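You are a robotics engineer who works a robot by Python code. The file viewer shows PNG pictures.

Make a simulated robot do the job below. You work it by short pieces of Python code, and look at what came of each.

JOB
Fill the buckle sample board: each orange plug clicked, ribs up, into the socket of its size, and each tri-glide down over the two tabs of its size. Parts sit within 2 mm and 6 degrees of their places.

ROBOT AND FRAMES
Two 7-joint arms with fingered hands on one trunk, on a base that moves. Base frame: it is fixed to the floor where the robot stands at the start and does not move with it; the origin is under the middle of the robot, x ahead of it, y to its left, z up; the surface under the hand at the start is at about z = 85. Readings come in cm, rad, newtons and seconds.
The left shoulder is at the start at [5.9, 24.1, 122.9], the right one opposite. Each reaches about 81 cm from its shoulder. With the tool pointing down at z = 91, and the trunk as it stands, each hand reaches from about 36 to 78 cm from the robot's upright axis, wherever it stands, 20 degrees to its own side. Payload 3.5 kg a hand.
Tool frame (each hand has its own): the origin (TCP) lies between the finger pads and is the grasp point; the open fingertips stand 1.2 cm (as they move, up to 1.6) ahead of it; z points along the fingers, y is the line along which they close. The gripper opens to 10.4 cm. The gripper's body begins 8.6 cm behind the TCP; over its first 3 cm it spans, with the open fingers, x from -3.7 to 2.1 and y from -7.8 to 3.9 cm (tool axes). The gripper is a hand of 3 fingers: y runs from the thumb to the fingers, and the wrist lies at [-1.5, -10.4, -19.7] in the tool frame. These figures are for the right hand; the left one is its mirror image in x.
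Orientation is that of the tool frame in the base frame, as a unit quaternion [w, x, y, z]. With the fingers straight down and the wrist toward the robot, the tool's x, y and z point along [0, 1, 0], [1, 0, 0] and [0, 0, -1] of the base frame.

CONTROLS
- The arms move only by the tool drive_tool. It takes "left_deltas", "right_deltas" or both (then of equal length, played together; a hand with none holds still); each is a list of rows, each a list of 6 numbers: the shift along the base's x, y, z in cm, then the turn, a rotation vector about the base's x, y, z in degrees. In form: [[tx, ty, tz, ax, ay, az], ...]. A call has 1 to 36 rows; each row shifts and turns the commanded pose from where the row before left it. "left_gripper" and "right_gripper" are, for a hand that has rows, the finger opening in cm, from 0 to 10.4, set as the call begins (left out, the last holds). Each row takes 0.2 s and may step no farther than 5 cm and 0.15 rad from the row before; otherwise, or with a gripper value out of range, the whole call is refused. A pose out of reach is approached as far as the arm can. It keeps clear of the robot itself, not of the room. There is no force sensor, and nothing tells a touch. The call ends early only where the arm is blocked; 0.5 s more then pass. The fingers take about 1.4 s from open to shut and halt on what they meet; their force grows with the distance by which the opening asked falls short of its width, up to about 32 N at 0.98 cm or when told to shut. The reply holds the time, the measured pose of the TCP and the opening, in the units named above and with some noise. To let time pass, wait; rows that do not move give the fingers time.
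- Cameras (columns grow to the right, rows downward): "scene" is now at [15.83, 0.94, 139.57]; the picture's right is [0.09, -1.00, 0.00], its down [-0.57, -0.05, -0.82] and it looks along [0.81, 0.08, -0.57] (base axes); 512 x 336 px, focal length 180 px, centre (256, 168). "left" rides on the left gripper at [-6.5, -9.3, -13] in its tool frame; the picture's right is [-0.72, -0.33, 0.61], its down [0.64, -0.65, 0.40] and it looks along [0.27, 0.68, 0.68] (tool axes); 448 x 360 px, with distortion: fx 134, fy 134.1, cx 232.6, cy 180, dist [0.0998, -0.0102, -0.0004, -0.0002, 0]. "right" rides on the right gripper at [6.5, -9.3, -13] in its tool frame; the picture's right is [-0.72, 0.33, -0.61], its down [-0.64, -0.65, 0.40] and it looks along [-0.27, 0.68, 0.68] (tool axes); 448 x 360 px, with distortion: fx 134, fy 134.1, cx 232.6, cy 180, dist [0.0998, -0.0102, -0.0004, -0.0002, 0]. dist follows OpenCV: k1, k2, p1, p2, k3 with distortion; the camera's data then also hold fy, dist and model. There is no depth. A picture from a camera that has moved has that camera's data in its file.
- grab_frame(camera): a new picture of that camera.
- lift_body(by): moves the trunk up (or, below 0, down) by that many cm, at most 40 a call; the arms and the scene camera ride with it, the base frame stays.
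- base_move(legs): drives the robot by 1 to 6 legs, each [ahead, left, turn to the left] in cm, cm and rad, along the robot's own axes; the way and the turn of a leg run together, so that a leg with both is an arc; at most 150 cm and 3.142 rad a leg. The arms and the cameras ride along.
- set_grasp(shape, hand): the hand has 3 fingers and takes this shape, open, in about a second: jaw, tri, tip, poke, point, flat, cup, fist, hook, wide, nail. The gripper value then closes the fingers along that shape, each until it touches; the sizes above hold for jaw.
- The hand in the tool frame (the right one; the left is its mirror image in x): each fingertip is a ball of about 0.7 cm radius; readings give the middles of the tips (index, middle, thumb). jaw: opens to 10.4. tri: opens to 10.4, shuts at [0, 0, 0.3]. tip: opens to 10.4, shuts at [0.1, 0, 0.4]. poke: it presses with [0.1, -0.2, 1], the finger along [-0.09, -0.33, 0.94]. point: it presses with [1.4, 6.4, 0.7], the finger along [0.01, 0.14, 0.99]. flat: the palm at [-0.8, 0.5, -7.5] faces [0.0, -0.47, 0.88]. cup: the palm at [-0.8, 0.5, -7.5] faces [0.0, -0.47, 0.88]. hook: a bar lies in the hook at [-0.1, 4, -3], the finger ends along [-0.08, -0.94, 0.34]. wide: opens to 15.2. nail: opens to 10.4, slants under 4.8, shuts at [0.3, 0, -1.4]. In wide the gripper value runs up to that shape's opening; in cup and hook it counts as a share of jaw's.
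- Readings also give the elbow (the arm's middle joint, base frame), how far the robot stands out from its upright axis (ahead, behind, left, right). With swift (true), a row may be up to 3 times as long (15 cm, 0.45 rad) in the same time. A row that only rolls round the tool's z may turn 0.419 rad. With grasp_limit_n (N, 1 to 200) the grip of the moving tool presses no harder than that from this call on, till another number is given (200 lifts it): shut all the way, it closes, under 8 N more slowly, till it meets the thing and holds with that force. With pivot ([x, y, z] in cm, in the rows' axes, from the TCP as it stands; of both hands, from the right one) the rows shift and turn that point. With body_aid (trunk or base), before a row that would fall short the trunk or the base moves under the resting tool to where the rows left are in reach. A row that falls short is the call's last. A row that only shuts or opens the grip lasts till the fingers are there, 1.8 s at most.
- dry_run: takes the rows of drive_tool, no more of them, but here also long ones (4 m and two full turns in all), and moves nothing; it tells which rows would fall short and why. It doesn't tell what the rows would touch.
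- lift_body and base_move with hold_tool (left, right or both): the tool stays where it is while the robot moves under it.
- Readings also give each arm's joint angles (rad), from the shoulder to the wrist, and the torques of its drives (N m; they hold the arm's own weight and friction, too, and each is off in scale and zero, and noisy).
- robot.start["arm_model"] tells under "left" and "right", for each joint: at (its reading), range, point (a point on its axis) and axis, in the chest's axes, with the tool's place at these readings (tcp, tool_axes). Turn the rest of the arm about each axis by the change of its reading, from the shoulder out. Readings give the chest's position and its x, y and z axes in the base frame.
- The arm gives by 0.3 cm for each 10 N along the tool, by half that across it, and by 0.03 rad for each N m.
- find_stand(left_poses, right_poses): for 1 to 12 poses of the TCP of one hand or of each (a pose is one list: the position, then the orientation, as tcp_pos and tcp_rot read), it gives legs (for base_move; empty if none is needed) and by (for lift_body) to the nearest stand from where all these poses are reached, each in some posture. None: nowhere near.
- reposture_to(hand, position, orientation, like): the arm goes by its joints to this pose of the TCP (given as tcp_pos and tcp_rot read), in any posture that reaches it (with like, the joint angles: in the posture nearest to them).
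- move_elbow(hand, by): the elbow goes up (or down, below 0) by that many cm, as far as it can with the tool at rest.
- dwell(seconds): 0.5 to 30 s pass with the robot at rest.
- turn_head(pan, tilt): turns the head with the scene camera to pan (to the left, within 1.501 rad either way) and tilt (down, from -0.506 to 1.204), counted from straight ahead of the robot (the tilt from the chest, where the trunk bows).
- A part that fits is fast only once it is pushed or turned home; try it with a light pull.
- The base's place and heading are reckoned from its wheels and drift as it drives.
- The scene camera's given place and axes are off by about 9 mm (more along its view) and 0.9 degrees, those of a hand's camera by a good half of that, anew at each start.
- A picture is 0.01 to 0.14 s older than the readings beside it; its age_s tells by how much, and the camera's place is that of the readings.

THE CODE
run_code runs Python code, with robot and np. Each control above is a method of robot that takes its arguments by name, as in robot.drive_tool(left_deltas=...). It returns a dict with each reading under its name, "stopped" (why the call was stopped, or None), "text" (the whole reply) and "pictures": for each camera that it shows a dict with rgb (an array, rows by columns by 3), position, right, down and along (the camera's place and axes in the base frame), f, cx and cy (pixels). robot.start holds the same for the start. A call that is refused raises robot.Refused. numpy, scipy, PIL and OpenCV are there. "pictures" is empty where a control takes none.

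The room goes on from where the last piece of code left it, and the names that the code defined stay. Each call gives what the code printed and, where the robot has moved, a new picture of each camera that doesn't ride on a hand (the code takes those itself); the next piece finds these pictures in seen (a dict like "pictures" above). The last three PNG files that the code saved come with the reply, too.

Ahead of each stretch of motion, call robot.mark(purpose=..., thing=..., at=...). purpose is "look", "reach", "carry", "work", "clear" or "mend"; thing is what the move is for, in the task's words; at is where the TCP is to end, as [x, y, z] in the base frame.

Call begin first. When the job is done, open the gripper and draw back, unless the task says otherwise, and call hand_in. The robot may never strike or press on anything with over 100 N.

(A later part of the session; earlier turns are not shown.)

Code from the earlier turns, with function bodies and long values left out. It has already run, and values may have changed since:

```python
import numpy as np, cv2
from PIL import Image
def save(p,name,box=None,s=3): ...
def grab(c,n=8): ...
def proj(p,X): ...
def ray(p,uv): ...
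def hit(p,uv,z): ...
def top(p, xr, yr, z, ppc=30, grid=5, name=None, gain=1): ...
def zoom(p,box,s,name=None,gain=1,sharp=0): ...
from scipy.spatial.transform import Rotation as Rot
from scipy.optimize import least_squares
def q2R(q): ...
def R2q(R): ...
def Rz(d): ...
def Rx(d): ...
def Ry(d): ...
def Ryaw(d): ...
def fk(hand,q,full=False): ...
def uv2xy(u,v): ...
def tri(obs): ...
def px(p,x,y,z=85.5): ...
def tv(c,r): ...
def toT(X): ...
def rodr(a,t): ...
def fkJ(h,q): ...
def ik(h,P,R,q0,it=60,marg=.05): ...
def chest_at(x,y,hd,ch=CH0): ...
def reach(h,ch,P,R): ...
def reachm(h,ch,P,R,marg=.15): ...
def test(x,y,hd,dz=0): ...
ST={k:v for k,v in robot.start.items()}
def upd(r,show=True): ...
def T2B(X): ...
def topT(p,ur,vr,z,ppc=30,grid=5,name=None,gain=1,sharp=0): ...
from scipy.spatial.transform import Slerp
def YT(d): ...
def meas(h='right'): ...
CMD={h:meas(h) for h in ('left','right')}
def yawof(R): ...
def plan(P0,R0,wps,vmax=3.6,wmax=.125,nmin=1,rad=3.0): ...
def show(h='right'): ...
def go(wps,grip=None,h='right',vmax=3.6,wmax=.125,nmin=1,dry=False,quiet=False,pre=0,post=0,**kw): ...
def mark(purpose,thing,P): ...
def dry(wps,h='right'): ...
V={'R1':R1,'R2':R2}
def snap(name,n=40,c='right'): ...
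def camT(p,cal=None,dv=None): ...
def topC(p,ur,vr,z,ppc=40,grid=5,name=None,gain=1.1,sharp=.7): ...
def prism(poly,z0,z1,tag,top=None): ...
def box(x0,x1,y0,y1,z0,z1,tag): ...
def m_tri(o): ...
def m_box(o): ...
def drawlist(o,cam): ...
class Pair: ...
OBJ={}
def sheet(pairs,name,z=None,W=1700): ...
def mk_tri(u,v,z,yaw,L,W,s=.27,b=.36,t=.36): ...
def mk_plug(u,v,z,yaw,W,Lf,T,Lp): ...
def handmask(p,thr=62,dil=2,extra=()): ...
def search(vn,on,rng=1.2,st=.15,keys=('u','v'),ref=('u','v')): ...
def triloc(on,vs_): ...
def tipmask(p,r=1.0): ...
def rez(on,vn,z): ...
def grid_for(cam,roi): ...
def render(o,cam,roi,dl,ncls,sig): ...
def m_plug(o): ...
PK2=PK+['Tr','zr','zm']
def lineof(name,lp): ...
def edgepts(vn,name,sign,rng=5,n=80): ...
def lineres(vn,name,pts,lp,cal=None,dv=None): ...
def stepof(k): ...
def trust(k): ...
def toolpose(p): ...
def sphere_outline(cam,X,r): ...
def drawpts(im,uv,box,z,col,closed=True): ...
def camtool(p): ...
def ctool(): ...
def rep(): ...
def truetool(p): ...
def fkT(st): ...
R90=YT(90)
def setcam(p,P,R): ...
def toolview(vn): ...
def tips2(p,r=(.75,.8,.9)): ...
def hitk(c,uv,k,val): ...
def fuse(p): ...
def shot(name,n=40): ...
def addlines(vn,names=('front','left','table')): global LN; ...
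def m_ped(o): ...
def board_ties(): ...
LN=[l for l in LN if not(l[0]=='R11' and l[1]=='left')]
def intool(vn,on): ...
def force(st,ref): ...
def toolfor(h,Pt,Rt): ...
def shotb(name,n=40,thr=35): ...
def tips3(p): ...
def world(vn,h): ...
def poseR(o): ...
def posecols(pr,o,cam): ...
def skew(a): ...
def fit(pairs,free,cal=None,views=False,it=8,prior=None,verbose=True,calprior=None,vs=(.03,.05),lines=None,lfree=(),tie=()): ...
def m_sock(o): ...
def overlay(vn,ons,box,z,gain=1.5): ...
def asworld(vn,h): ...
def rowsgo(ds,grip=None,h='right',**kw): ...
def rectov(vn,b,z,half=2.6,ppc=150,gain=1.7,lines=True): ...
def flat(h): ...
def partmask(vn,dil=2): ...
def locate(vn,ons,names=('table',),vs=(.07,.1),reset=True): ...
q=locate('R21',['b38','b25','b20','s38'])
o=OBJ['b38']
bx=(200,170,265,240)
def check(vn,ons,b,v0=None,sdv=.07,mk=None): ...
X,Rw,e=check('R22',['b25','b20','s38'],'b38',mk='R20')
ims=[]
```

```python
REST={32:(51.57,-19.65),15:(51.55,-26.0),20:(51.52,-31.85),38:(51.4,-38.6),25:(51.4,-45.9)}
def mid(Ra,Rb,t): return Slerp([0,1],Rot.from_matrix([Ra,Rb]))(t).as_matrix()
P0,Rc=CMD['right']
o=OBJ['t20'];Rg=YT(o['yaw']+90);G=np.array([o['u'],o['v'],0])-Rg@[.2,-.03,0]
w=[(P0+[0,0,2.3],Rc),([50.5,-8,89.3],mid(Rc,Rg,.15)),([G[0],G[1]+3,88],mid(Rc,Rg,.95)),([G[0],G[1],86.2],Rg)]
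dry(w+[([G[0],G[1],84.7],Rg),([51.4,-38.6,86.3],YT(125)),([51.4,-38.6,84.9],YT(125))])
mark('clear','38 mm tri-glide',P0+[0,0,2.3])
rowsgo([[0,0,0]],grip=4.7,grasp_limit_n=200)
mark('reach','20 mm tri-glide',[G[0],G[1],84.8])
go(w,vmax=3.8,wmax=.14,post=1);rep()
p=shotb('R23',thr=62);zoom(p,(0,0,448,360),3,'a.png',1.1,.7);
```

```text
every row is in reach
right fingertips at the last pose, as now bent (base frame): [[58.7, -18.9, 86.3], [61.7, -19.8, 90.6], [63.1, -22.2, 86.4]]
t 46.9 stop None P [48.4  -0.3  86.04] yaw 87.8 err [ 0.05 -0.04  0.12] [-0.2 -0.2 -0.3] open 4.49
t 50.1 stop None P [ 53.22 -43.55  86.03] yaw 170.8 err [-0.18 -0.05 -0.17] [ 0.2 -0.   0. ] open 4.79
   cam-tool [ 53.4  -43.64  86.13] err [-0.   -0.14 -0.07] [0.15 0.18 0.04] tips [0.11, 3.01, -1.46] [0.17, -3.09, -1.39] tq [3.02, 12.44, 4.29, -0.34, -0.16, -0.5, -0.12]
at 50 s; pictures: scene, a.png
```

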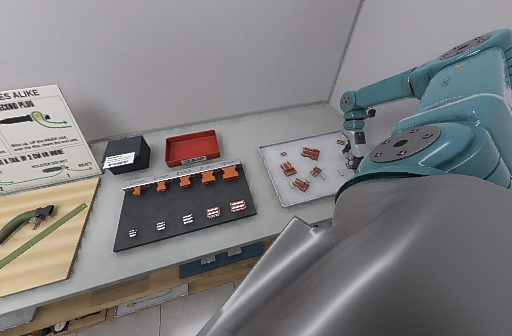

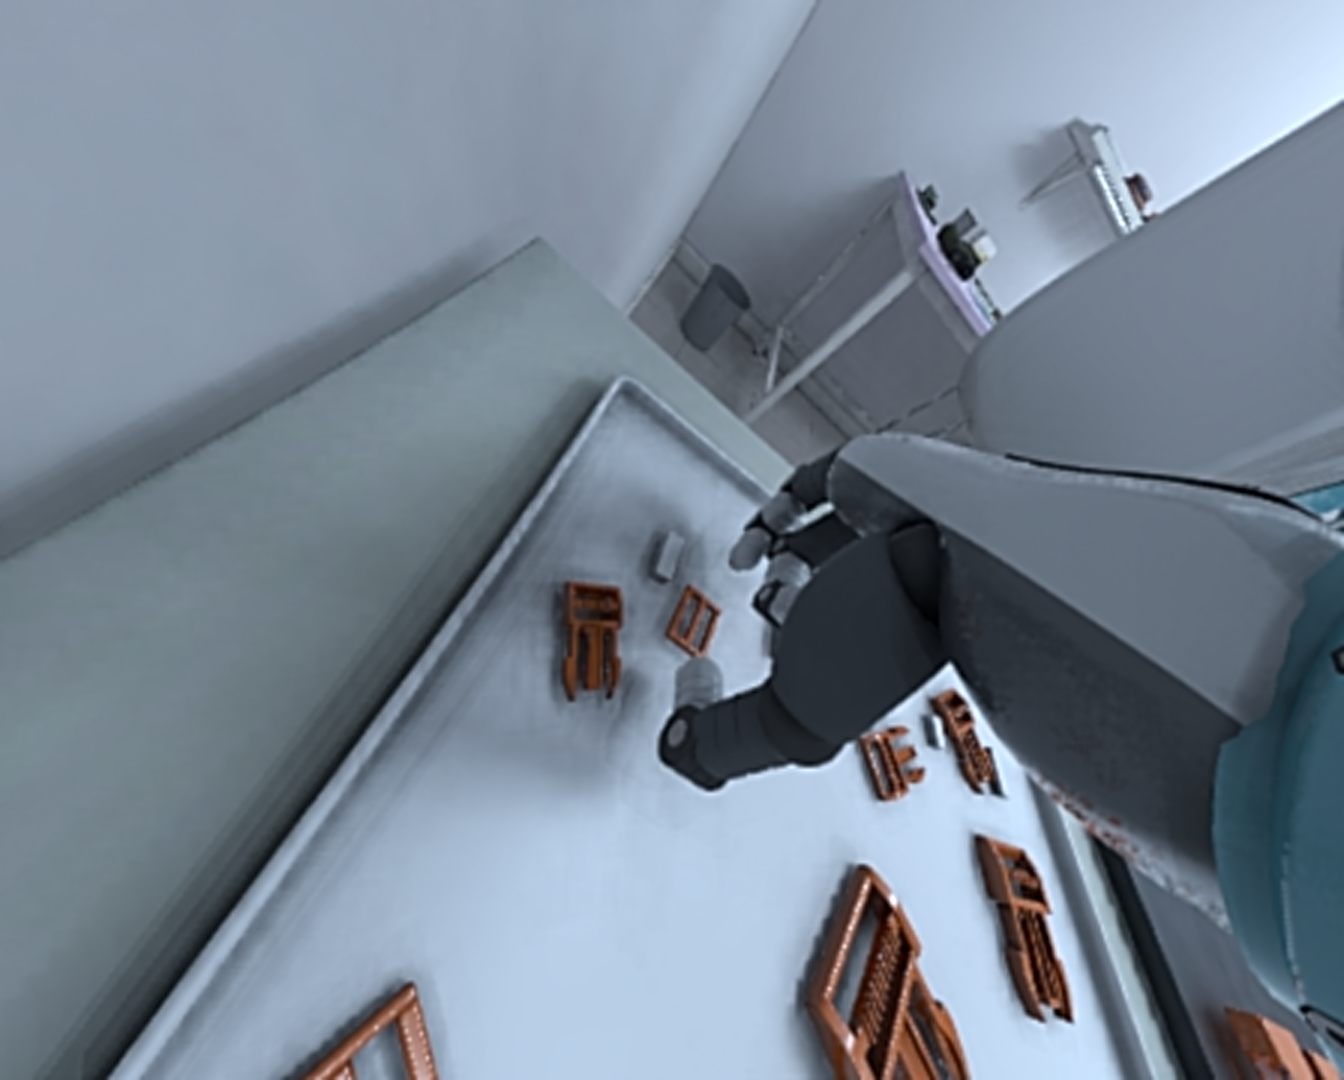

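```python
addlines('R23',('table',))
pr4=[Pair(vn,on) for on,vs_ in {'p15':['R4','R5','R18','R23'],'t20':['R4','R5','R18','R23'],'t25':['R4','R5','R23'],'p38':['R3','R4','R23'],'p32':['R2','R3','R23'],'p20':['R3','R23'],'p25':['R2','R3']}.items() for vn in vs_]
o=search('R3','p20',.4,.1);OBJ['p20'].update(u=o['u'],v=o['v'])
fit([p for p in pr4 if p.vn=='R23'],{},views=['R23'],vs=(.07,.1),it=5)
fr={on:['u','v','z','yaw']+{'t':['L','W','s','b','c'],'p':['pitch']+PK2}[on[0]] for on in('p15','t20','t25','p38','p32','p20','p25')}
pri={(on,k):(OBJ[on][k],.08 if k!='pitch' else 3) for on in fr for k in fr[on][4:]}
for on in('t20','t25'): OBJ[on].update(t=.26,tb=.22)
fit(pr4,fr,views=['R23','R18','R4','R5'],vs=(.055,.1),it=8,prior=pri,lines=[l for l in LN if l[0] in('R18','R4','R23')])
print(intool('R23','t20'),truetool(V['R23'])[0],CMD['right'][0])
sheet([p for p in pr4 if p.vn=='R23'],'a.png',z=5)
```

```text
R23 table 24 22 [0.05 0.06 0.08] 0.04
R23 [-0.    0.02 -0.1   0.16 -0.07 -0.05]; cost 422.3 rms [('R23', 'p15', 2.8), ('R23', 't20', 2.4), ('R23', 't25', 3.5), ('R23', 'p38', 4.9), ('R23', 'p32', 4.4), ('R23', 'p20', 3.7)]
p15 u=55.67(0.03) v=-47.76(0.03) z=85.73(0.05) yaw=23.32(0.23) pitch=2.24(0.73) W=1.90(0.02) Lf=1.50(0.03) T=0.62(0.05) s=0.14(0.02) fw=0.13(0.02) xm=0.77(0.03) bm=0.39(0.04) be=0.14(0.03) Lp=2.24(0.03) xs=1.12(0.03) ys=0.72(0.01) ws=0.14(0.02) tp=0.31(0.04) yo=0.98(0.01) yt=0.67(0.02) wc=0.44(0.03) Lc=1.97(0.03) tc=0.30(0.05) Tr=0.41(0.04) zr=-0.08(0.04) zm=0.36(0.04)
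t20 u=53.38(0.04) v=-43.70(0.04) z=85.62(0.05) yaw=80.87(0.65) L=2.55(0.04) W=1.92(0.03) s=0.20(0.04) b=0.26(0.03) c=0.30(0.04)
t25 u=65.54(0.04) v=-47.81(0.05) z=85.61(0.12) yaw=-42.25(0.19) L=3.08(0.03) W=2.22(0.02) s=0.20(0.02) b=0.31(0.01) c=0.31(0.01)
p38 u=62.76(0.02) v=-33.03(0.01) z=86.03(0.03) yaw=51.04(0.14) pitch=2.02(0.43) W=4.97(0.02) Lf=2.78(0.02) T=0.98(0.04) s=0.46(0.02) fw=0.35(0.02) xm=1.34(0.03) bm=0.60(0.03) be=0.48(0.02) Lp=3.99(0.05) xs=1.83(0.04) ys=1.80(0.01) ws=0.32(0.03) tp=0.58(0.04) yo=2.39(0.02) yt=1.70(0.03) wc=1.08(0.03) Lc=3.36(0.04) tc=0.57(0.05) Tr=0.61(0.04) zr=-0.30(0.04) zm=0.51(0.04)
p32 u=57.95(0.02) v=-21.23(0.01) z=85.90(0.03) yaw=6.07(0.15) pitch=1.53(0.48) W=4.15(0.02) Lf=2.54(0.03) T=0.92(0.05) s=0.35(0.02) fw=0.32(0.03) xm=1.16(0.03) bm=0.54(0.04) be=0.38(0.03) Lp=3.57(0.04) xs=1.64(0.04) ys=1.52(0.01) ws=0.29(0.02) tp=0.55(0.04) yo=2.02(0.02) yt=1.39(0.03) wc=0.98(0.02) Lc=2.98(0.04) tc=0.58(0.06) Tr=0.81(0.06) zr=-0.15(0.05) zm=0.37(0.05)
p20 u=54.53(0.02) v=-30.61(0.02) z=85.70(0.05) yaw=118.51(0.38) pitch=1.25(1.12) W=2.52(0.03) Lf=1.91(0.03) T=0.78(0.07) s=0.18(0.03) fw=0.25(0.05) xm=0.90(0.03) bm=0.37(0.03) be=0.31(0.03) Lp=2.77(0.06) xs=1.25(0.05) ys=0.94(0.01) ws=0.14(0.03) tp=0.45(0.07) yo=1.27(0.02) yt=0.88(0.04) wc=0.51(0.04) Lc=2.32(0.04) tc=0.41(0.07) Tr=0.51(0.06) zr=-0.09(0.06) zm=0.33(0.06)
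p25 u=50.33(0.01) v=-22.95(0.01) z=85.91(0.03) yaw=33.06(0.13) pitch=1.40(0.80) W=3.22(0.02) Lf=2.13(0.01) T=0.80(0.06) s=0.26(0.02) fw=0.28(0.02) xm=1.03(0.01) bm=0.35(0.02) be=0.30(0.01) Lp=3.07(0.04) xs=1.42(0.03) ys=1.18(0.01) ws=0.22(0.02) tp=0.42(0.06) yo=1.60(0.02) yt=1.09(0.03) wc=0.69(0.03) Lc=2.65(0.03) tc=0.44(0.07) Tr=0.36(0.07) zr=-0.10(0.06) zm=0.37(0.07)
lines [0.05, 0.1, 0.03, 0.05]
R4 [ 0.01  0.   -0.02 -0.04  0.   -0.  ]; R5 [-0.01 -0.03  0.03  0.06 -0.01 -0.02]; R18 [-0.05 -0.06 -0.01  0.04 -0.06  0.09]; R23 [ 0.02  0.01 -0.05  0.07 -0.06 -0.03]; cost 1333.7 rms 
[ 0.10888336 -0.04083104  0.46349497] [ 53.3602959  -43.58768053  86.08468537] [ 53.39809322 -43.49795381  86.2       ]
at 50 s; pictures: a.png
```

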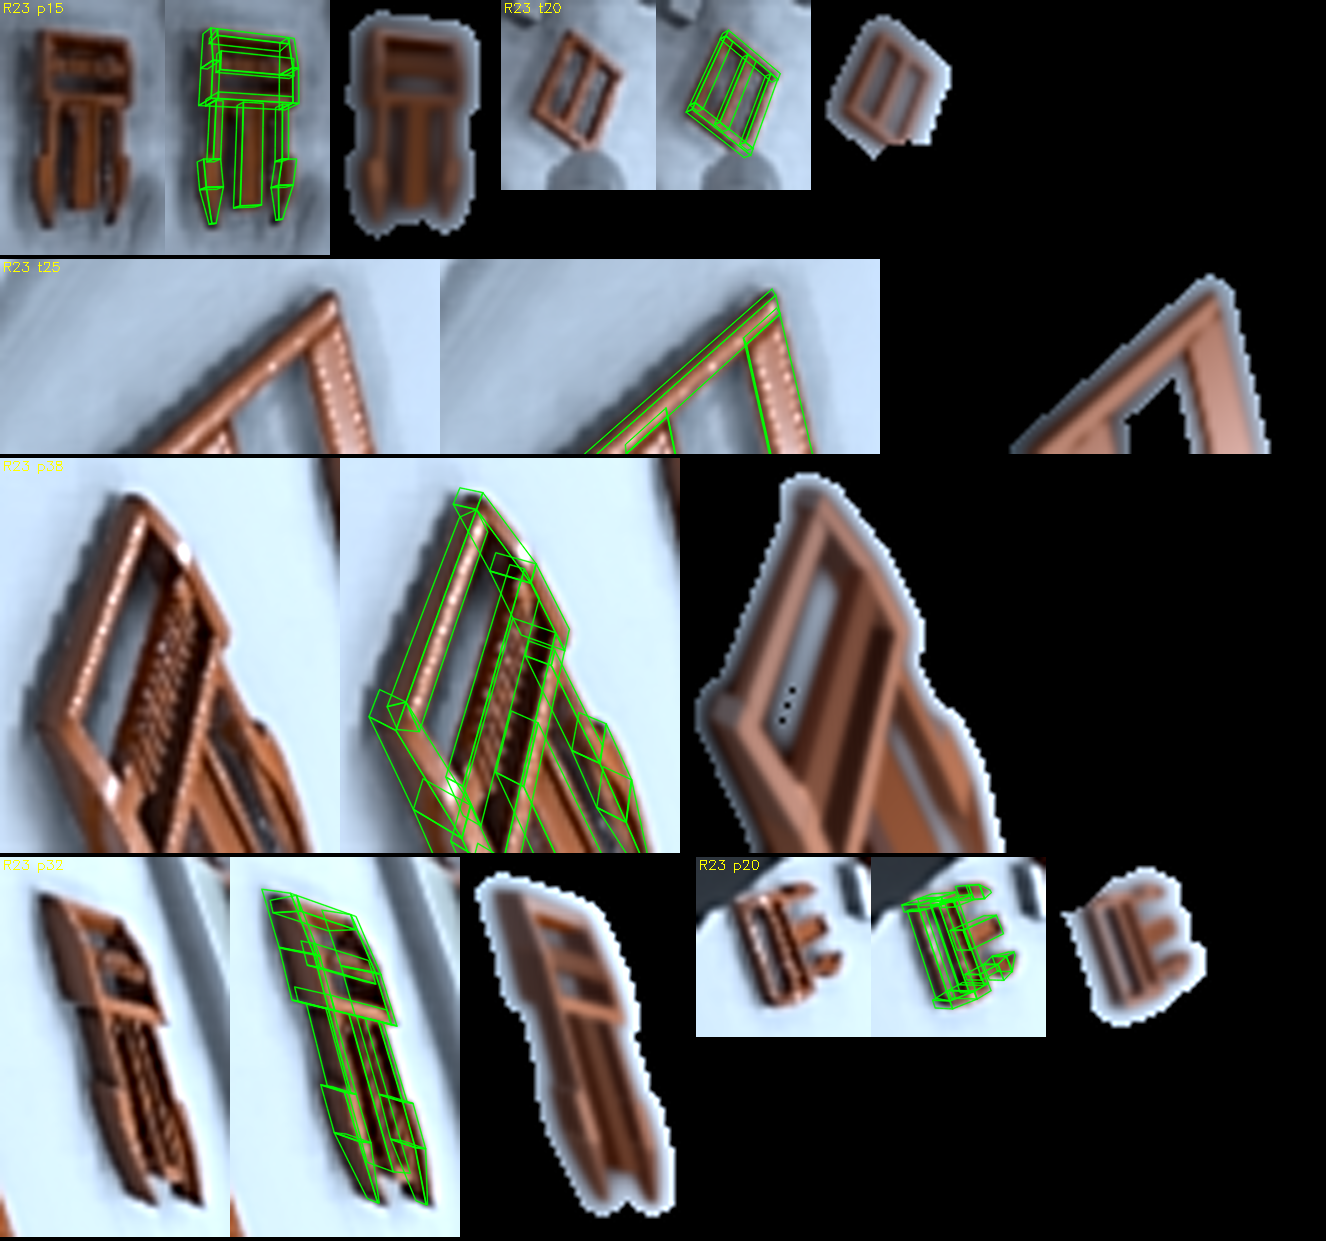

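```python
P0,Rg=CMD['right']
go([([P0[0]+.04,P0[1]+.07,85.7],Rg),([P0[0]+.04,P0[1]+.07,84.72],Rg)],grip=3.4,vmax=.55);rep();print(force(ST,V['R23']['st']))
rowsgo([[0,0,0]],grip=0,grasp_limit_n=3);rep();print(force(ST,V['R23']['st']))
p=shotb('R24',thr=55);zoom(p,(205,170,265,235),13,'a.png',1.3,1)
OBJ['h']=dict(OBJ['t20'],lw=.15);OBJ['h'].update(u=-.2,v=0,z=.8,yaw=0,pitch=0,roll=0)
fit([Pair('R24h','h')],{'h':['u','z']},it=4,verbose=False)
fit([Pair('R24h','h')],{'h':['u','v','z','yaw']},it=6,prior={('h','v'):(-.05,.08)})
```

```text
t 51.4 stop None P [ 53.41 -43.52  84.74] yaw 170.7 err [-0.03 -0.09  0.02] [-0.2  0.  -0. ] open 3.47
   cam-tool [ 53.4  -43.64  84.78] err [-0.04 -0.22  0.06] [-0.07  0.12 -0.11] tips [0.23, 2.37, -1.49] [0.23, -2.46, -1.49] tq [3.4, 11.96, 3.89, -0.6, 0.01, -0.51, -0.19]
[ 0.1 -0.3  0.5]
t 52.7 stop None P [ 53.41 -43.52  84.77] yaw 170.7 err [-0.03 -0.09  0.05] [-0.2  0.  -0. ] open 2.33
   cam-tool [ 53.39 -43.65  84.81] err [-0.05 -0.22  0.09] [-0.08  0.09 -0.1 ] tips [0.18, 1.77, -1.37] [0.26, -1.97, -1.44] tq [3.7, 12.16, 4.1, -0.35, -0.1, -0.56, -0.13]
[-0.  -0.4 -0.2]
h u=-0.23(0.09) v=-0.05(0.08) z=0.85(0.15) yaw=0.26(2.40)
cost 7.8 rms [('R24h', 'h', 2.5)]
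at 53 s; pictures: scene, a.png
```

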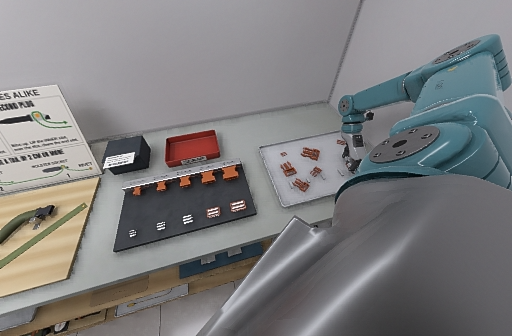

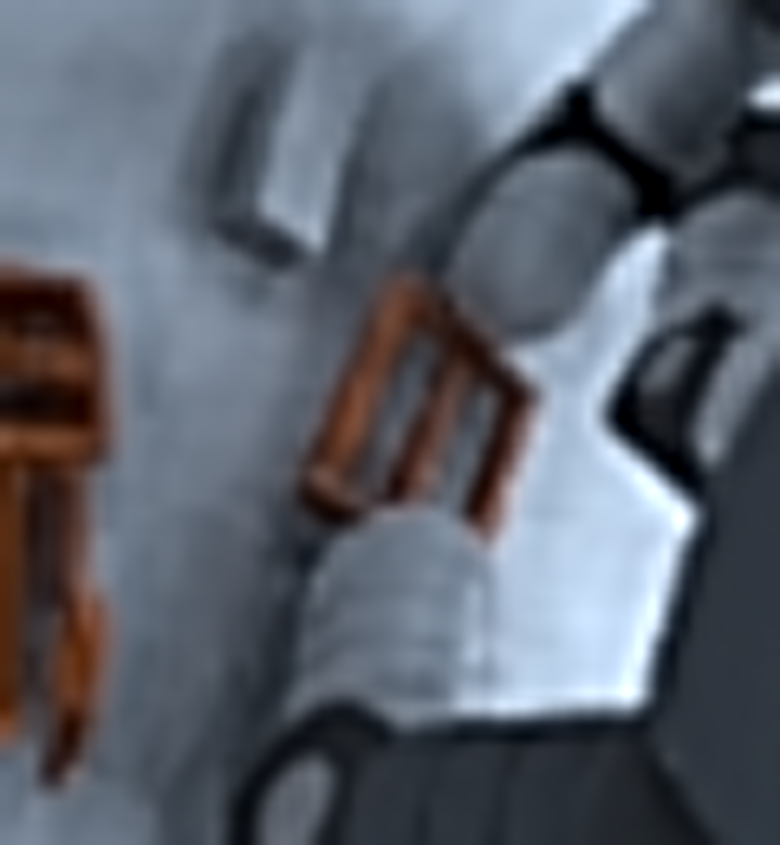

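```python
P0,Rg=CMD['right'];h=OBJ['h']
Pt,Rt=toolfor(flat(h),[*REST[38],86.5],Rz(32));Pt=Pt+[.03,.12,0]
mark('carry','20 mm tri-glide',Pt)
go([(P0+[0,0,1.5],Rg),([Pt[0],Pt[1]-.3,86.4],mid(Rg,Rt,.93)),(Pt,Rt)],vmax=1.5,wmax=.14,grasp_limit_n=2);rep()
p=shotb('R25',thr=55)
fit([Pair('R25h','h')],{'h':['u','z']},it=4,verbose=False)
fit([Pair('R25h','h')],{'h':['u','v','z','yaw','pitch','roll']},it=6,prior={('h','v'):(-.05,.05),('h','roll'):(0,4)})
Image.fromarray(np.hstack([zoom(V[n],(205,170,265,235),13,None,1.3,1) for n in('R24','R25')])).save('a.png')
X,Rw,e=world('R25',OBJ['h']);print(np.round(X,2),np.round(e,1))
```

```text
t 54.9 stop None P [ 51.66 -38.33  85.61] yaw 121.8 err [ 0.06 -0.01 -0.04] [-0.2 -0.   0.1] open 2.28
   cam-tool [ 51.72 -38.31  85.65] err [0.12 0.01 0.  ] [-0.02  0.04  0.1 ] tips [0.18, 1.77, -1.37] [0.26, -1.97, -1.44] tq [1.68, 10.87, 3.93, -0.42, 0.2, -0.47, -0.2]
h u=-0.24(0.09) v=-0.05(0.05) z=0.69(0.15) yaw=0.00(3.48) pitch=0.98(4.98) roll=-0.58(3.07)
cost 11.6 rms [('R25h', 'h', 3.0)]
[ 51.52 -38.47  86.34] [31.8  1.  -0.6]
at 55 s; pictures: scene, a.png
```

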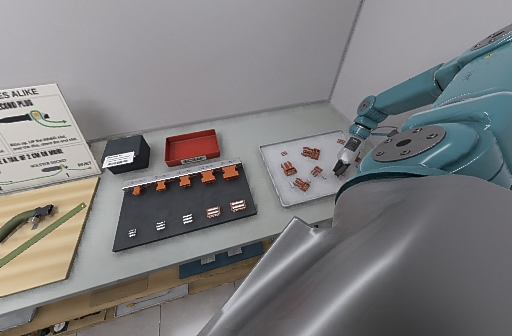

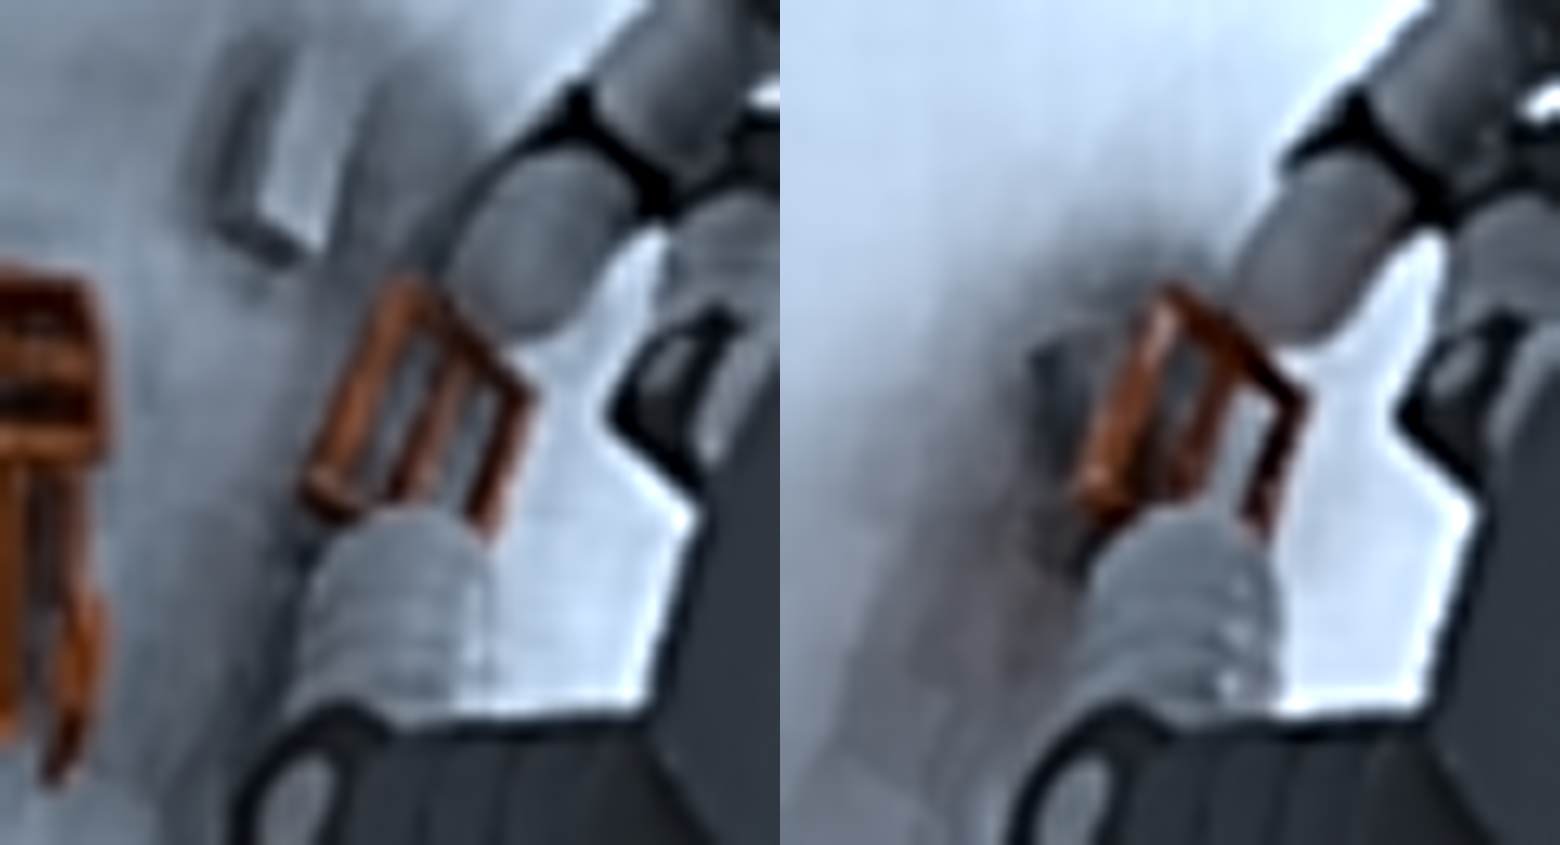

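```python
rowsgo([[-.05,-.05,-.25],[0,0,-.3],[0,0,-.27]],grasp_limit_n=1);rep();print(force(ST,V['R25']['st']))
p=shotb('R26',thr=55)
OBJ['h']['z']=1.1
fit([Pair('R26h','h')],{'h':['u','z']},it=6,verbose=False)
fit([Pair('R26h','h')],{'h':['u','v','z','yaw','pitch','roll']},it=6,prior={('h','v'):(-.05,.05),('h','roll'):(0,4)})
Image.fromarray(np.hstack([zoom(V[n],(205,170,265,235),13,None,1.3,1) for n in('R25','R26')])).save('a.png')
X,Rw,e=world('R26',OBJ['h']);print(np.round(X,2),np.round(e,1))
```

```text
t 56.0 stop None P [ 51.56 -38.29  84.85] yaw 121.9 err [0.02 0.08 0.02] [-0.1  0.1  0.2] open 2.16
   cam-tool [ 51.5  -38.28  84.97] err [-0.05  0.09  0.14] [-0.08  0.09  0.3 ] tips [0.25, 1.73, -1.39] [0.26, -1.97, -1.44] tq [1.9, 11.79, 4.1, -0.38, 0.16, -0.52, -0.18]
[-0.1  0.5 -1.8]
h u=0.45(0.29) v=-0.05(0.05) z=0.74(0.36) yaw=2.88(12.64) pitch=5.76(15.07) roll=0.06(3.96)
cost 10.4 rms [('R26h', 'h', 3.2)]
[ 51.98 -38.15  85.63] [34.9  5.9  0. ]
at 59 s; pictures: scene, a.png
```

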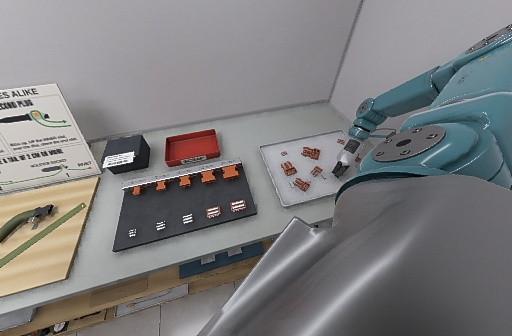

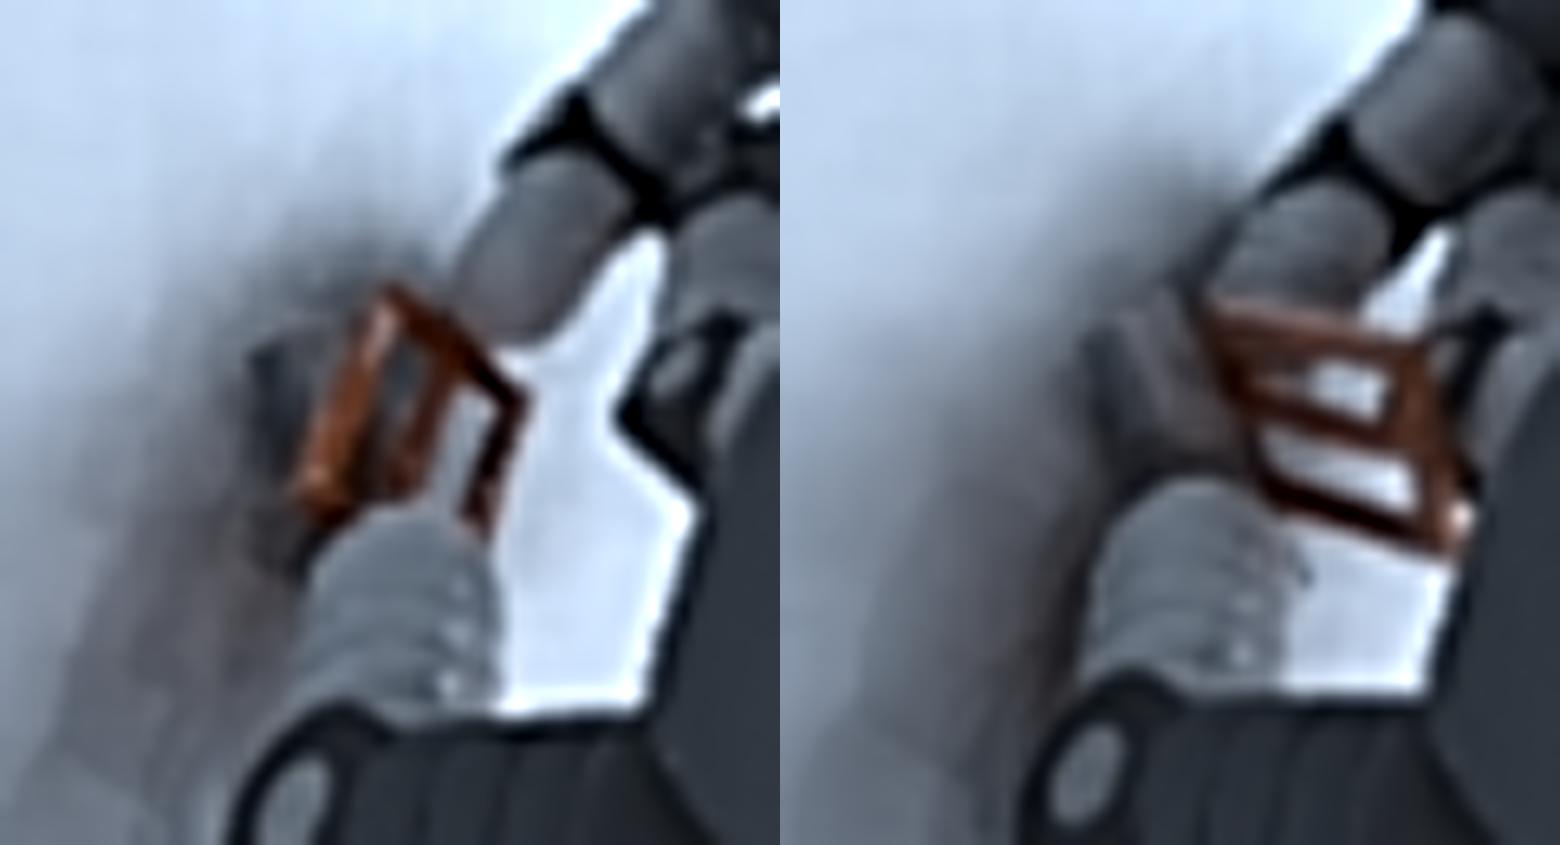

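```python
p=shotb('R27',thr=55);print(np.abs(p['img']-V['R26']['img']).max())
zoom(p,(195,165,275,240),18,'a.png',1.5,1)
S=grab('scene',10);zoom(S,(315,150,365,195),20,'b.png',1.5,0);
cam=camT(V['R27h'])
for nm,uv in {'A':(237.5,192.6),'B':(254.8,196),'C':(256.5,212.3),'D':(241.8,208.2)}.items():
    print(nm,[np.round(hitk(cam,uv,2,z),2).tolist() for z in(.8,1.45,2,2.6)])
```

```text
28.125
A [[-0.74, 1.33, 0.8], [-1.07, 0.74, 1.45], [-1.35, 0.24, 2.0], [-1.66, -0.3, 2.6]]
B [[1.97, 2.97, 0.8], [1.49, 2.29, 1.45], [1.08, 1.72, 2.0], [0.64, 1.09, 2.6]]
C [[2.93, 0.88, 0.8], [2.4, 0.31, 1.45], [1.95, -0.17, 2.0], [1.45, -0.69, 2.6]]
D [[0.61, -0.15, 0.8], [0.2, -0.66, 1.45], [-0.14, -1.09, 2.0], [-0.52, -1.56, 2.6]]
at 65 s; pictures: a.png, b.png
```

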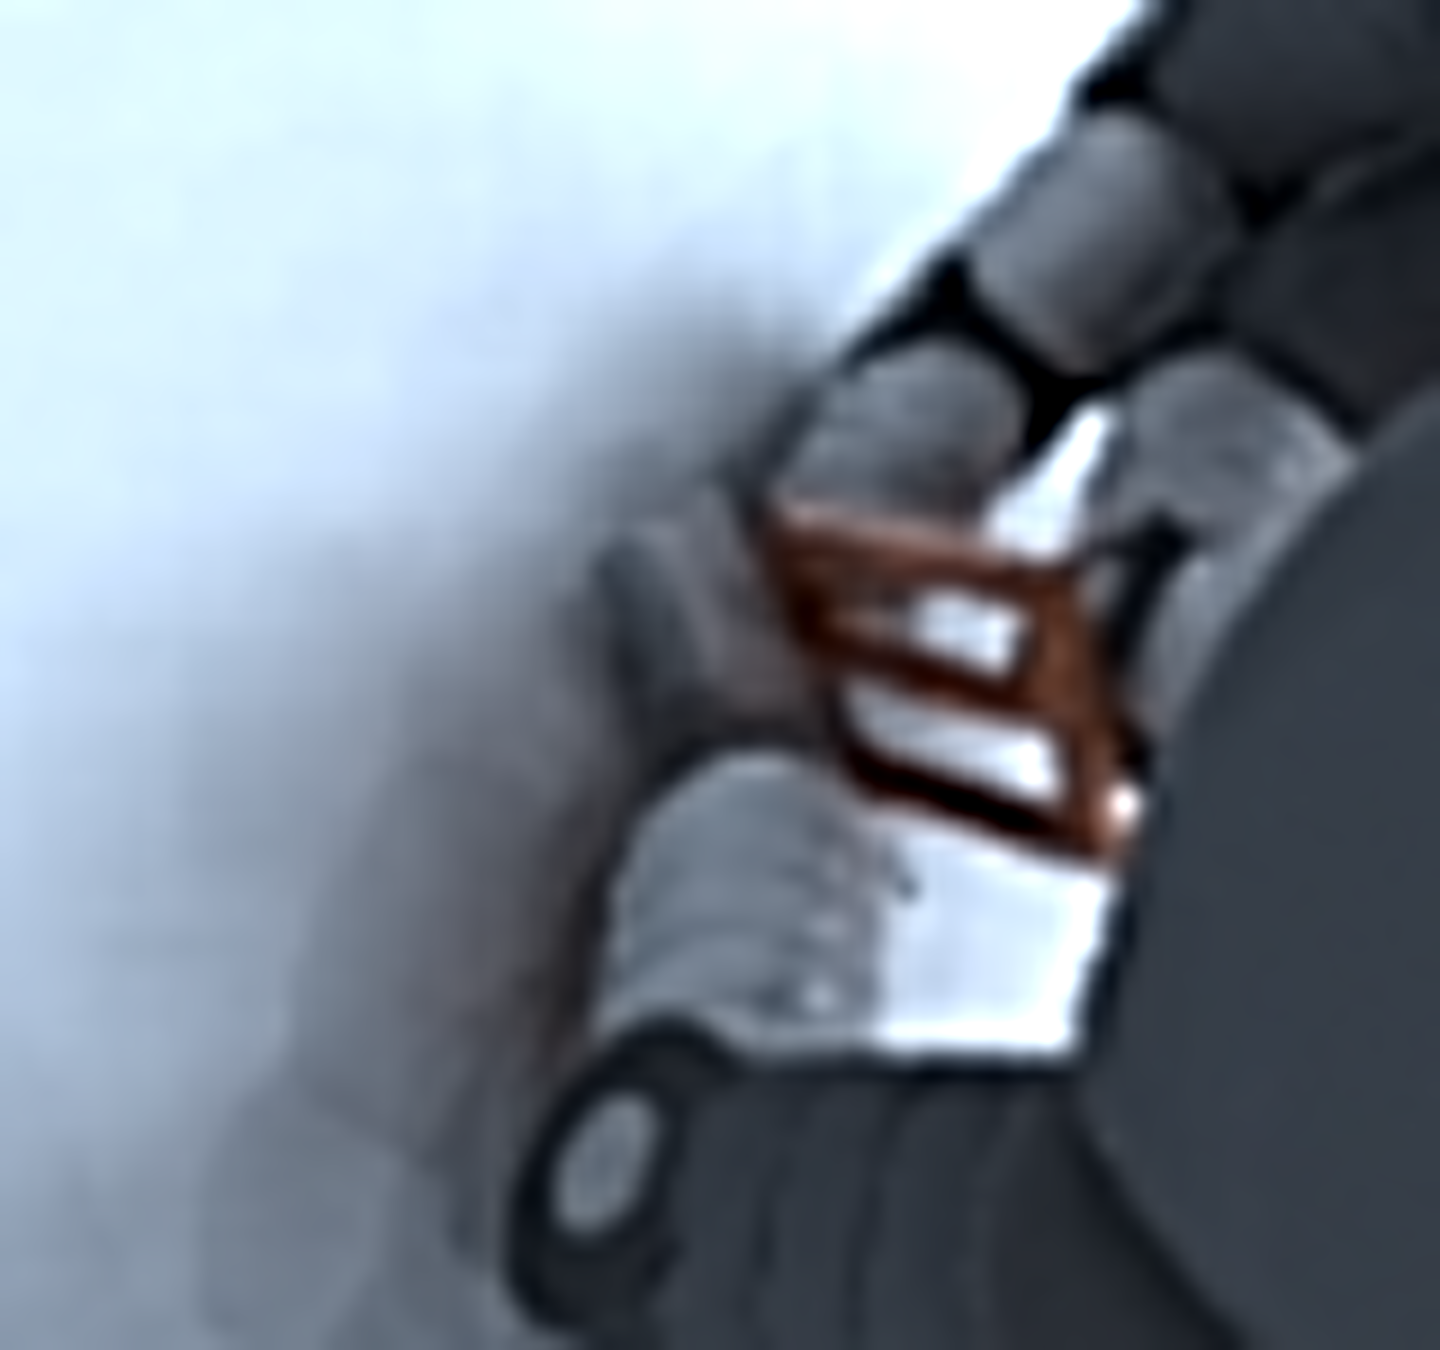

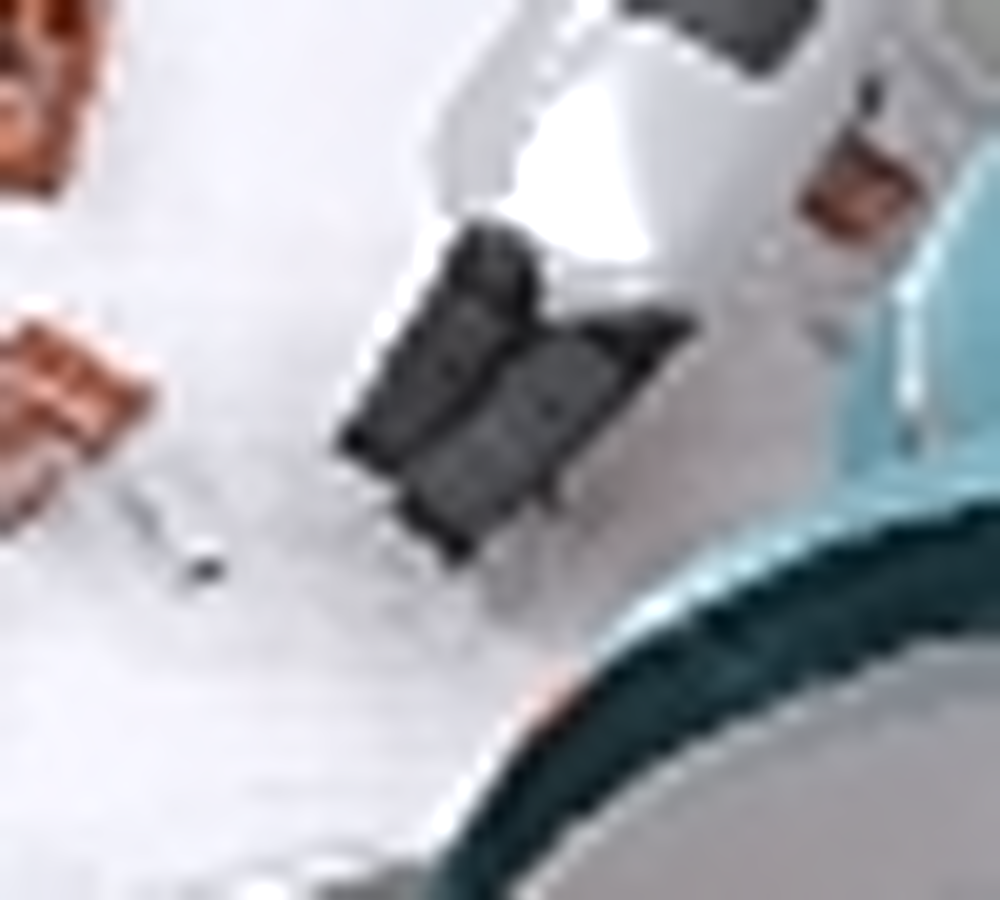

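```python
h0=dict(OBJ['t20'],lw=.1);L,W=h0['L'],h0['W']
uvs=np.array([(237.7,192.8),(254.8,196.3),(256.6,212.3),(242.2,208.5)]);pts=np.array([(-W/2,-L/2,0),(-W/2,L/2,0),(W/2,L/2,0),(W/2,-L/2,0)])
sols=[]
rng=np.random.default_rng(0)
for i in range(60):
    x0=np.r_[0,0,2,Rot.random(random_state=i).as_rotvec()]
    r=least_squares(lambda x:(proj(cam,pts@Rot.from_rotvec(x[3:]).as_matrix().T+x[:3])-uvs).ravel(),x0)
    if r.x[2]<10 and not any(np.linalg.norm(r.x[:3]-s.x[:3])<.05 for s in sols): sols.append(r)
V['R27']['mask']=np.zeros_like(V['R27']['mask']);V['R27']['mask'][:,258:]=True;toolview('R27');out=[]
for i,s in enumerate(sorted(sols,key=lambda s:s.cost)[:2]):
    e=Rot.from_rotvec(s.x[3:]).as_euler('ZYX',degrees=True);OBJ['c%d'%i]=dict(h0,u=s.x[0],v=s.x[1],z=s.x[2],yaw=e[0],pitch=e[1],roll=e[2])
    print(round(s.cost,2),np.round(s.x[:3],2),np.round(e));fit([Pair('R27h','c%d'%i)],{'c%d'%i:['u','v','z','yaw','pitch','roll']},it=12);out.append(Pair('R27h','c%d'%i))
    o=OBJ['c%d'%i];Q=pts@poseR(o).T+[o['u'],o['v'],o['z']];print('corners tool',np.round(Q,2).tolist())
    P,R=truetool(V['R27']);print('corners world',np.round(Q@(R@R90.T).T+P,2).tolist())
sheet(out,'a.png',z=10)
```

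```text
1.37 [ 0.23 -0.03  2.12] [-28.  24. 101.]
c0 u=-0.24(0.37) v=-0.55(0.48) z=2.70(0.53) yaw=-21.97(5.06) pitch=22.67(4.16) roll=105.37(4.19)
cost 10.6 rms [('R27h', 'c0', 2.6)]
corners tool [[-1.37, 0.27, 1.93], [-0.75, -0.71, 4.2], [0.89, -1.37, 3.46], [0.27, -0.39, 1.19]]
corners world [[50.28, -38.86, 86.82], [51.33, -39.36, 89.09], [53.07, -39.05, 88.35], [52.02, -38.55, 86.08]]
1.84 [ 0.24 -0.06  2.26] [-61.  -5.  -2.]
c1 u=0.08(0.45) v=-0.37(0.59) z=2.46(0.67) yaw=-59.27(3.79) pitch=-4.82(5.24) roll=-3.66(5.15)
cost 11.1 rms [('R27h', 'c1', 2.6)]
corners tool [[-1.5, -0.19, 2.46], [0.69, 1.1, 2.3], [1.67, -0.55, 2.46], [-0.52, -1.84, 2.62]]
corners world [[50.41, -39.32, 87.35], [51.59, -37.06, 87.18], [53.29, -37.94, 87.34], [52.11, -40.19, 87.51]]
at 65 s; pictures: a.png
```

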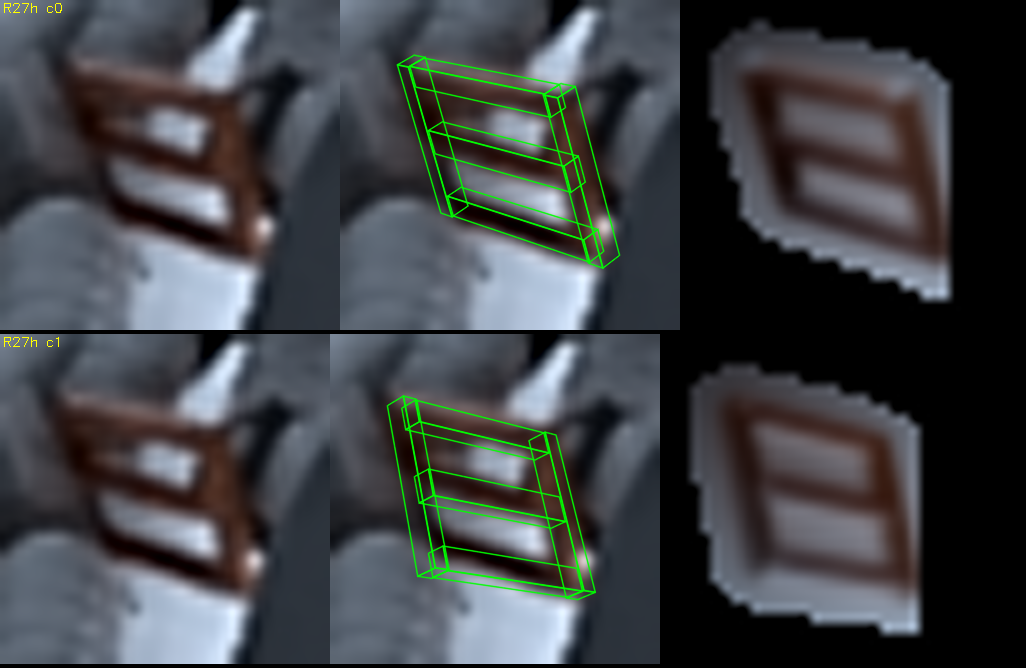

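```python
mark('mend','20 mm tri-glide',CMD['right'][0])
rowsgo([[0,0,0]],grip=4.2,grasp_limit_n=200);rep()
p=shotb('R28',thr=55);zoom(p,(185,155,285,245),14,'a.png',1.4,1);
```

```text
t 65.8 stop None P [ 51.6  -38.42  84.82] yaw 121.9 err [ 0.05 -0.05 -0.01] [-0.1  0.1  0.2] open 4.17
   cam-tool [ 51.65 -38.45  84.92] err [ 0.1  -0.08  0.09] [-0.03  0.02  0.32] tips [0.07, 2.83, -1.4] [0.1, -2.95, -1.47] tq [2.12, 10.75, 3.96, -0.54, 0.19, -0.5, -0.17]
at 66 s; pictures: scene, a.png
```

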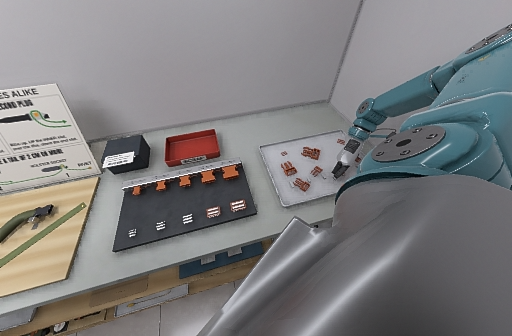

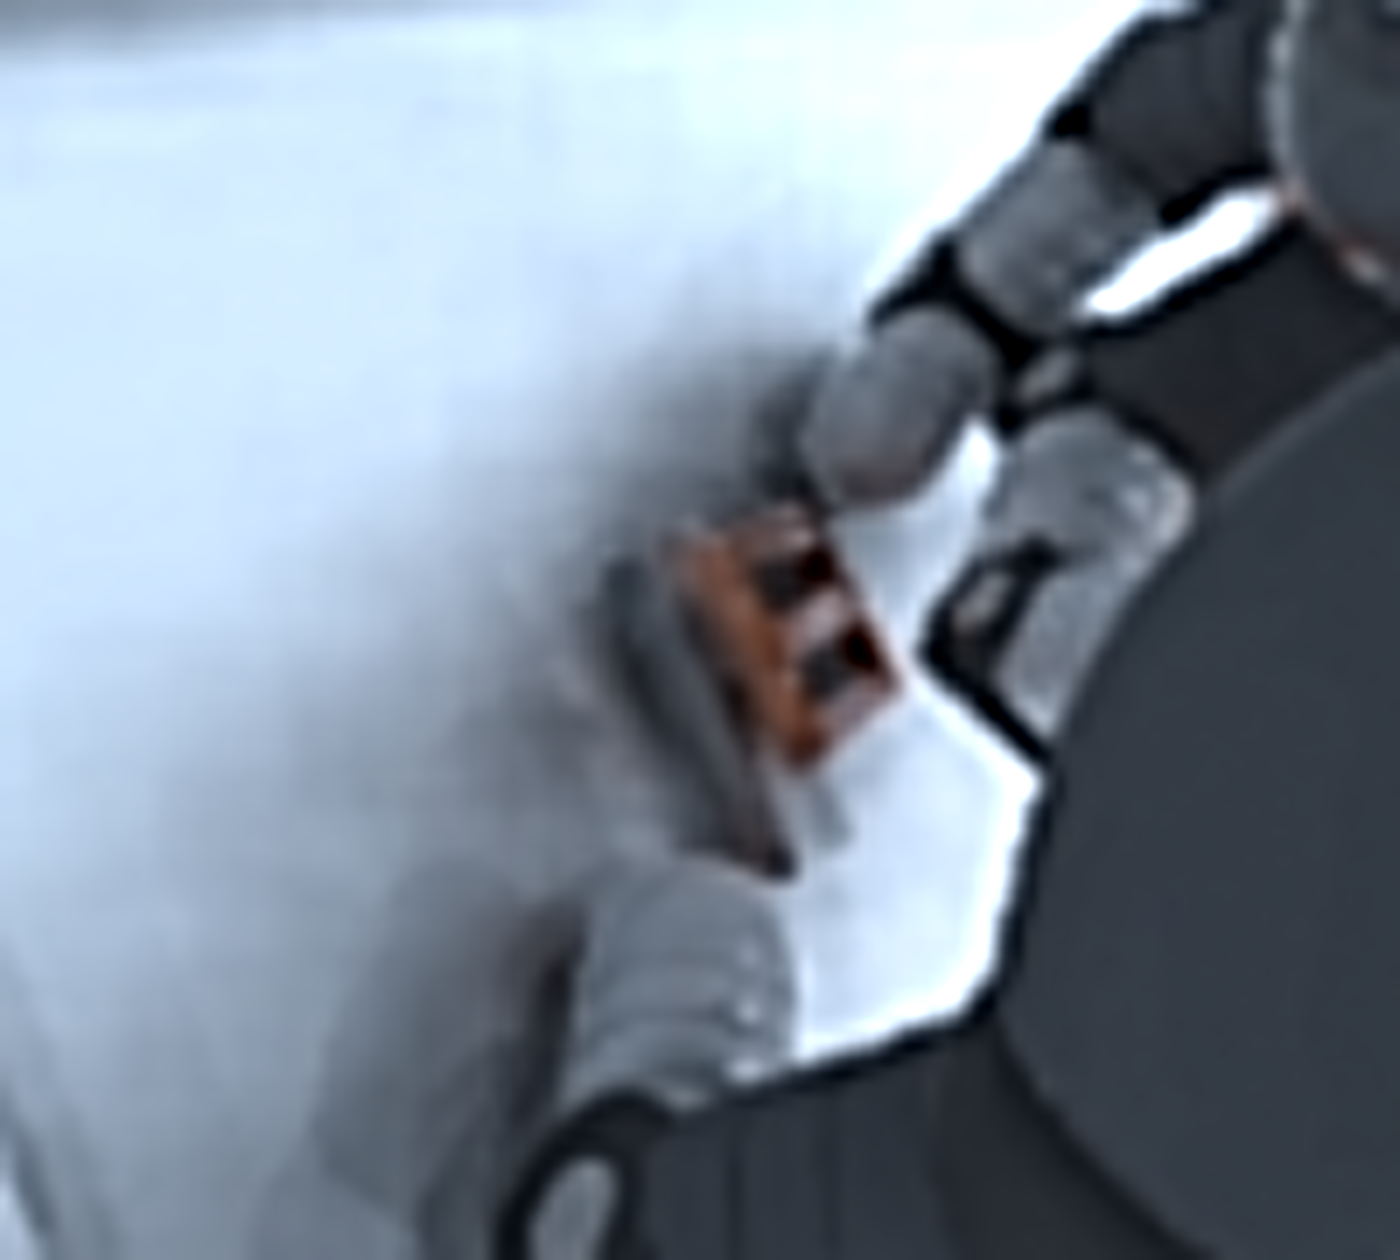

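```python
p=V['R28'];locate('R28',['p15','p20'],vs=(.06,.1))
cam=camT(p)
def pnp(cam,uvs,pts,c0,n=40):
    sols=[]
    for i in range(n):
        r=least_squares(lambda x:(proj(cam,pts@Rot.from_rotvec(x[3:]).as_matrix().T+x[:3])-uvs).ravel(),np.r_[c0,Rot.random(random_state=i).as_rotvec()])
        if np.linalg.norm(r.x[:3]-c0)<8 and not any(np.linalg.norm(r.x[:3]-s.x[:3])<.02 and abs(r.cost-s.cost)<.01 for s in sols): sols.append(r)
    return sorted(sols,key=lambda s:s.cost)
uvs=np.array([(685,548),(795,518),(892,685),(800,755)])/14+[185,155]-.5
out=[]
for i,s in enumerate(pnp(cam,uvs,pts*.9,[51.5,-37.5,86])[:2]):
    e=Rot.from_rotvec(s.x[3:]).as_euler('ZYX',degrees=True);OBJ['c%d'%i]=dict(h0,u=s.x[0],v=s.x[1],z=s.x[2],yaw=e[0],pitch=e[1],roll=e[2])
    print(round(s.cost,2),np.round(s.x[:3],2),np.round(e));fit([Pair('R28','c%d'%i)],{'c%d'%i:['u','v','z','yaw','pitch','roll']},it=14,prior={('c%d'%i,'z'):(86.05,.15)});out.append(Pair('R28','c%d'%i))
    o=OBJ['c%d'%i];print('corners',np.round(pts@poseR(o).T+[o['u'],o['v'],o['z']],2).tolist())
sheet(out,'a.png',z=12)
OBJ['r38']=dict(m='box',u=51.4,v=-38.6,z=86.15,yaw=-.28,W=2.9,L=.8,h=.75,orange=False)
Image.fromarray(overlay('R28',[('r38',(0,255,255)),('c0',(0,255,0))],(215,175,265,225),20,1.5)).save('b.png')
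```

```text
numpy/_core/fromnumeric.py:3860: RuntimeWarning: Mean of empty slice.
  return _methods._mean(a, axis=axis, dtype=dtype,
numpy/_core/_methods.py:144: RuntimeWarning: invalid value encountered in scalar divide
  ret = ret.dtype.type(ret / rcount)
lines [0.07]
R28 [ 0.01 -0.09  0.07 -0.04 -0.01 -0.02]; cost 236.9 rms [('R28', 'p15', 4.8), ('R28', 'p20', nan)]
tool [ 51.54 -38.35  84.87] minus cmd [-0.01  0.02  0.04]
0.14 [ 51.11 -38.67  86.79] [  0.  -4. -20.]
c0 u=51.18(0.07) v=-37.82(0.20) z=86.03(0.15) yaw=-1.64(4.04) pitch=-2.02(4.83) roll=-21.32(2.83)
cost 6.2 rms [('R28', 'c0', 2.3)]
corners [[50.17, -38.98, 86.46], [50.27, -36.61, 85.54], [52.19, -36.66, 85.61], [52.09, -39.03, 86.53]]
3.29 [ 51.12 -38.39  86.43] [  2.  -2. 111.]
c1 u=51.15(0.09) v=-37.77(0.20) z=86.05(0.15) yaw=-4.00(4.64) pitch=-2.30(4.51) roll=111.58(3.48)
cost 8.1 rms [('R28', 'c1', 2.6)]
corners [[50.27, -37.24, 84.83], [50.11, -38.17, 87.2], [52.02, -38.3, 87.28], [52.18, -37.37, 84.91]]
at 66 s; pictures: a.png, b.png
```

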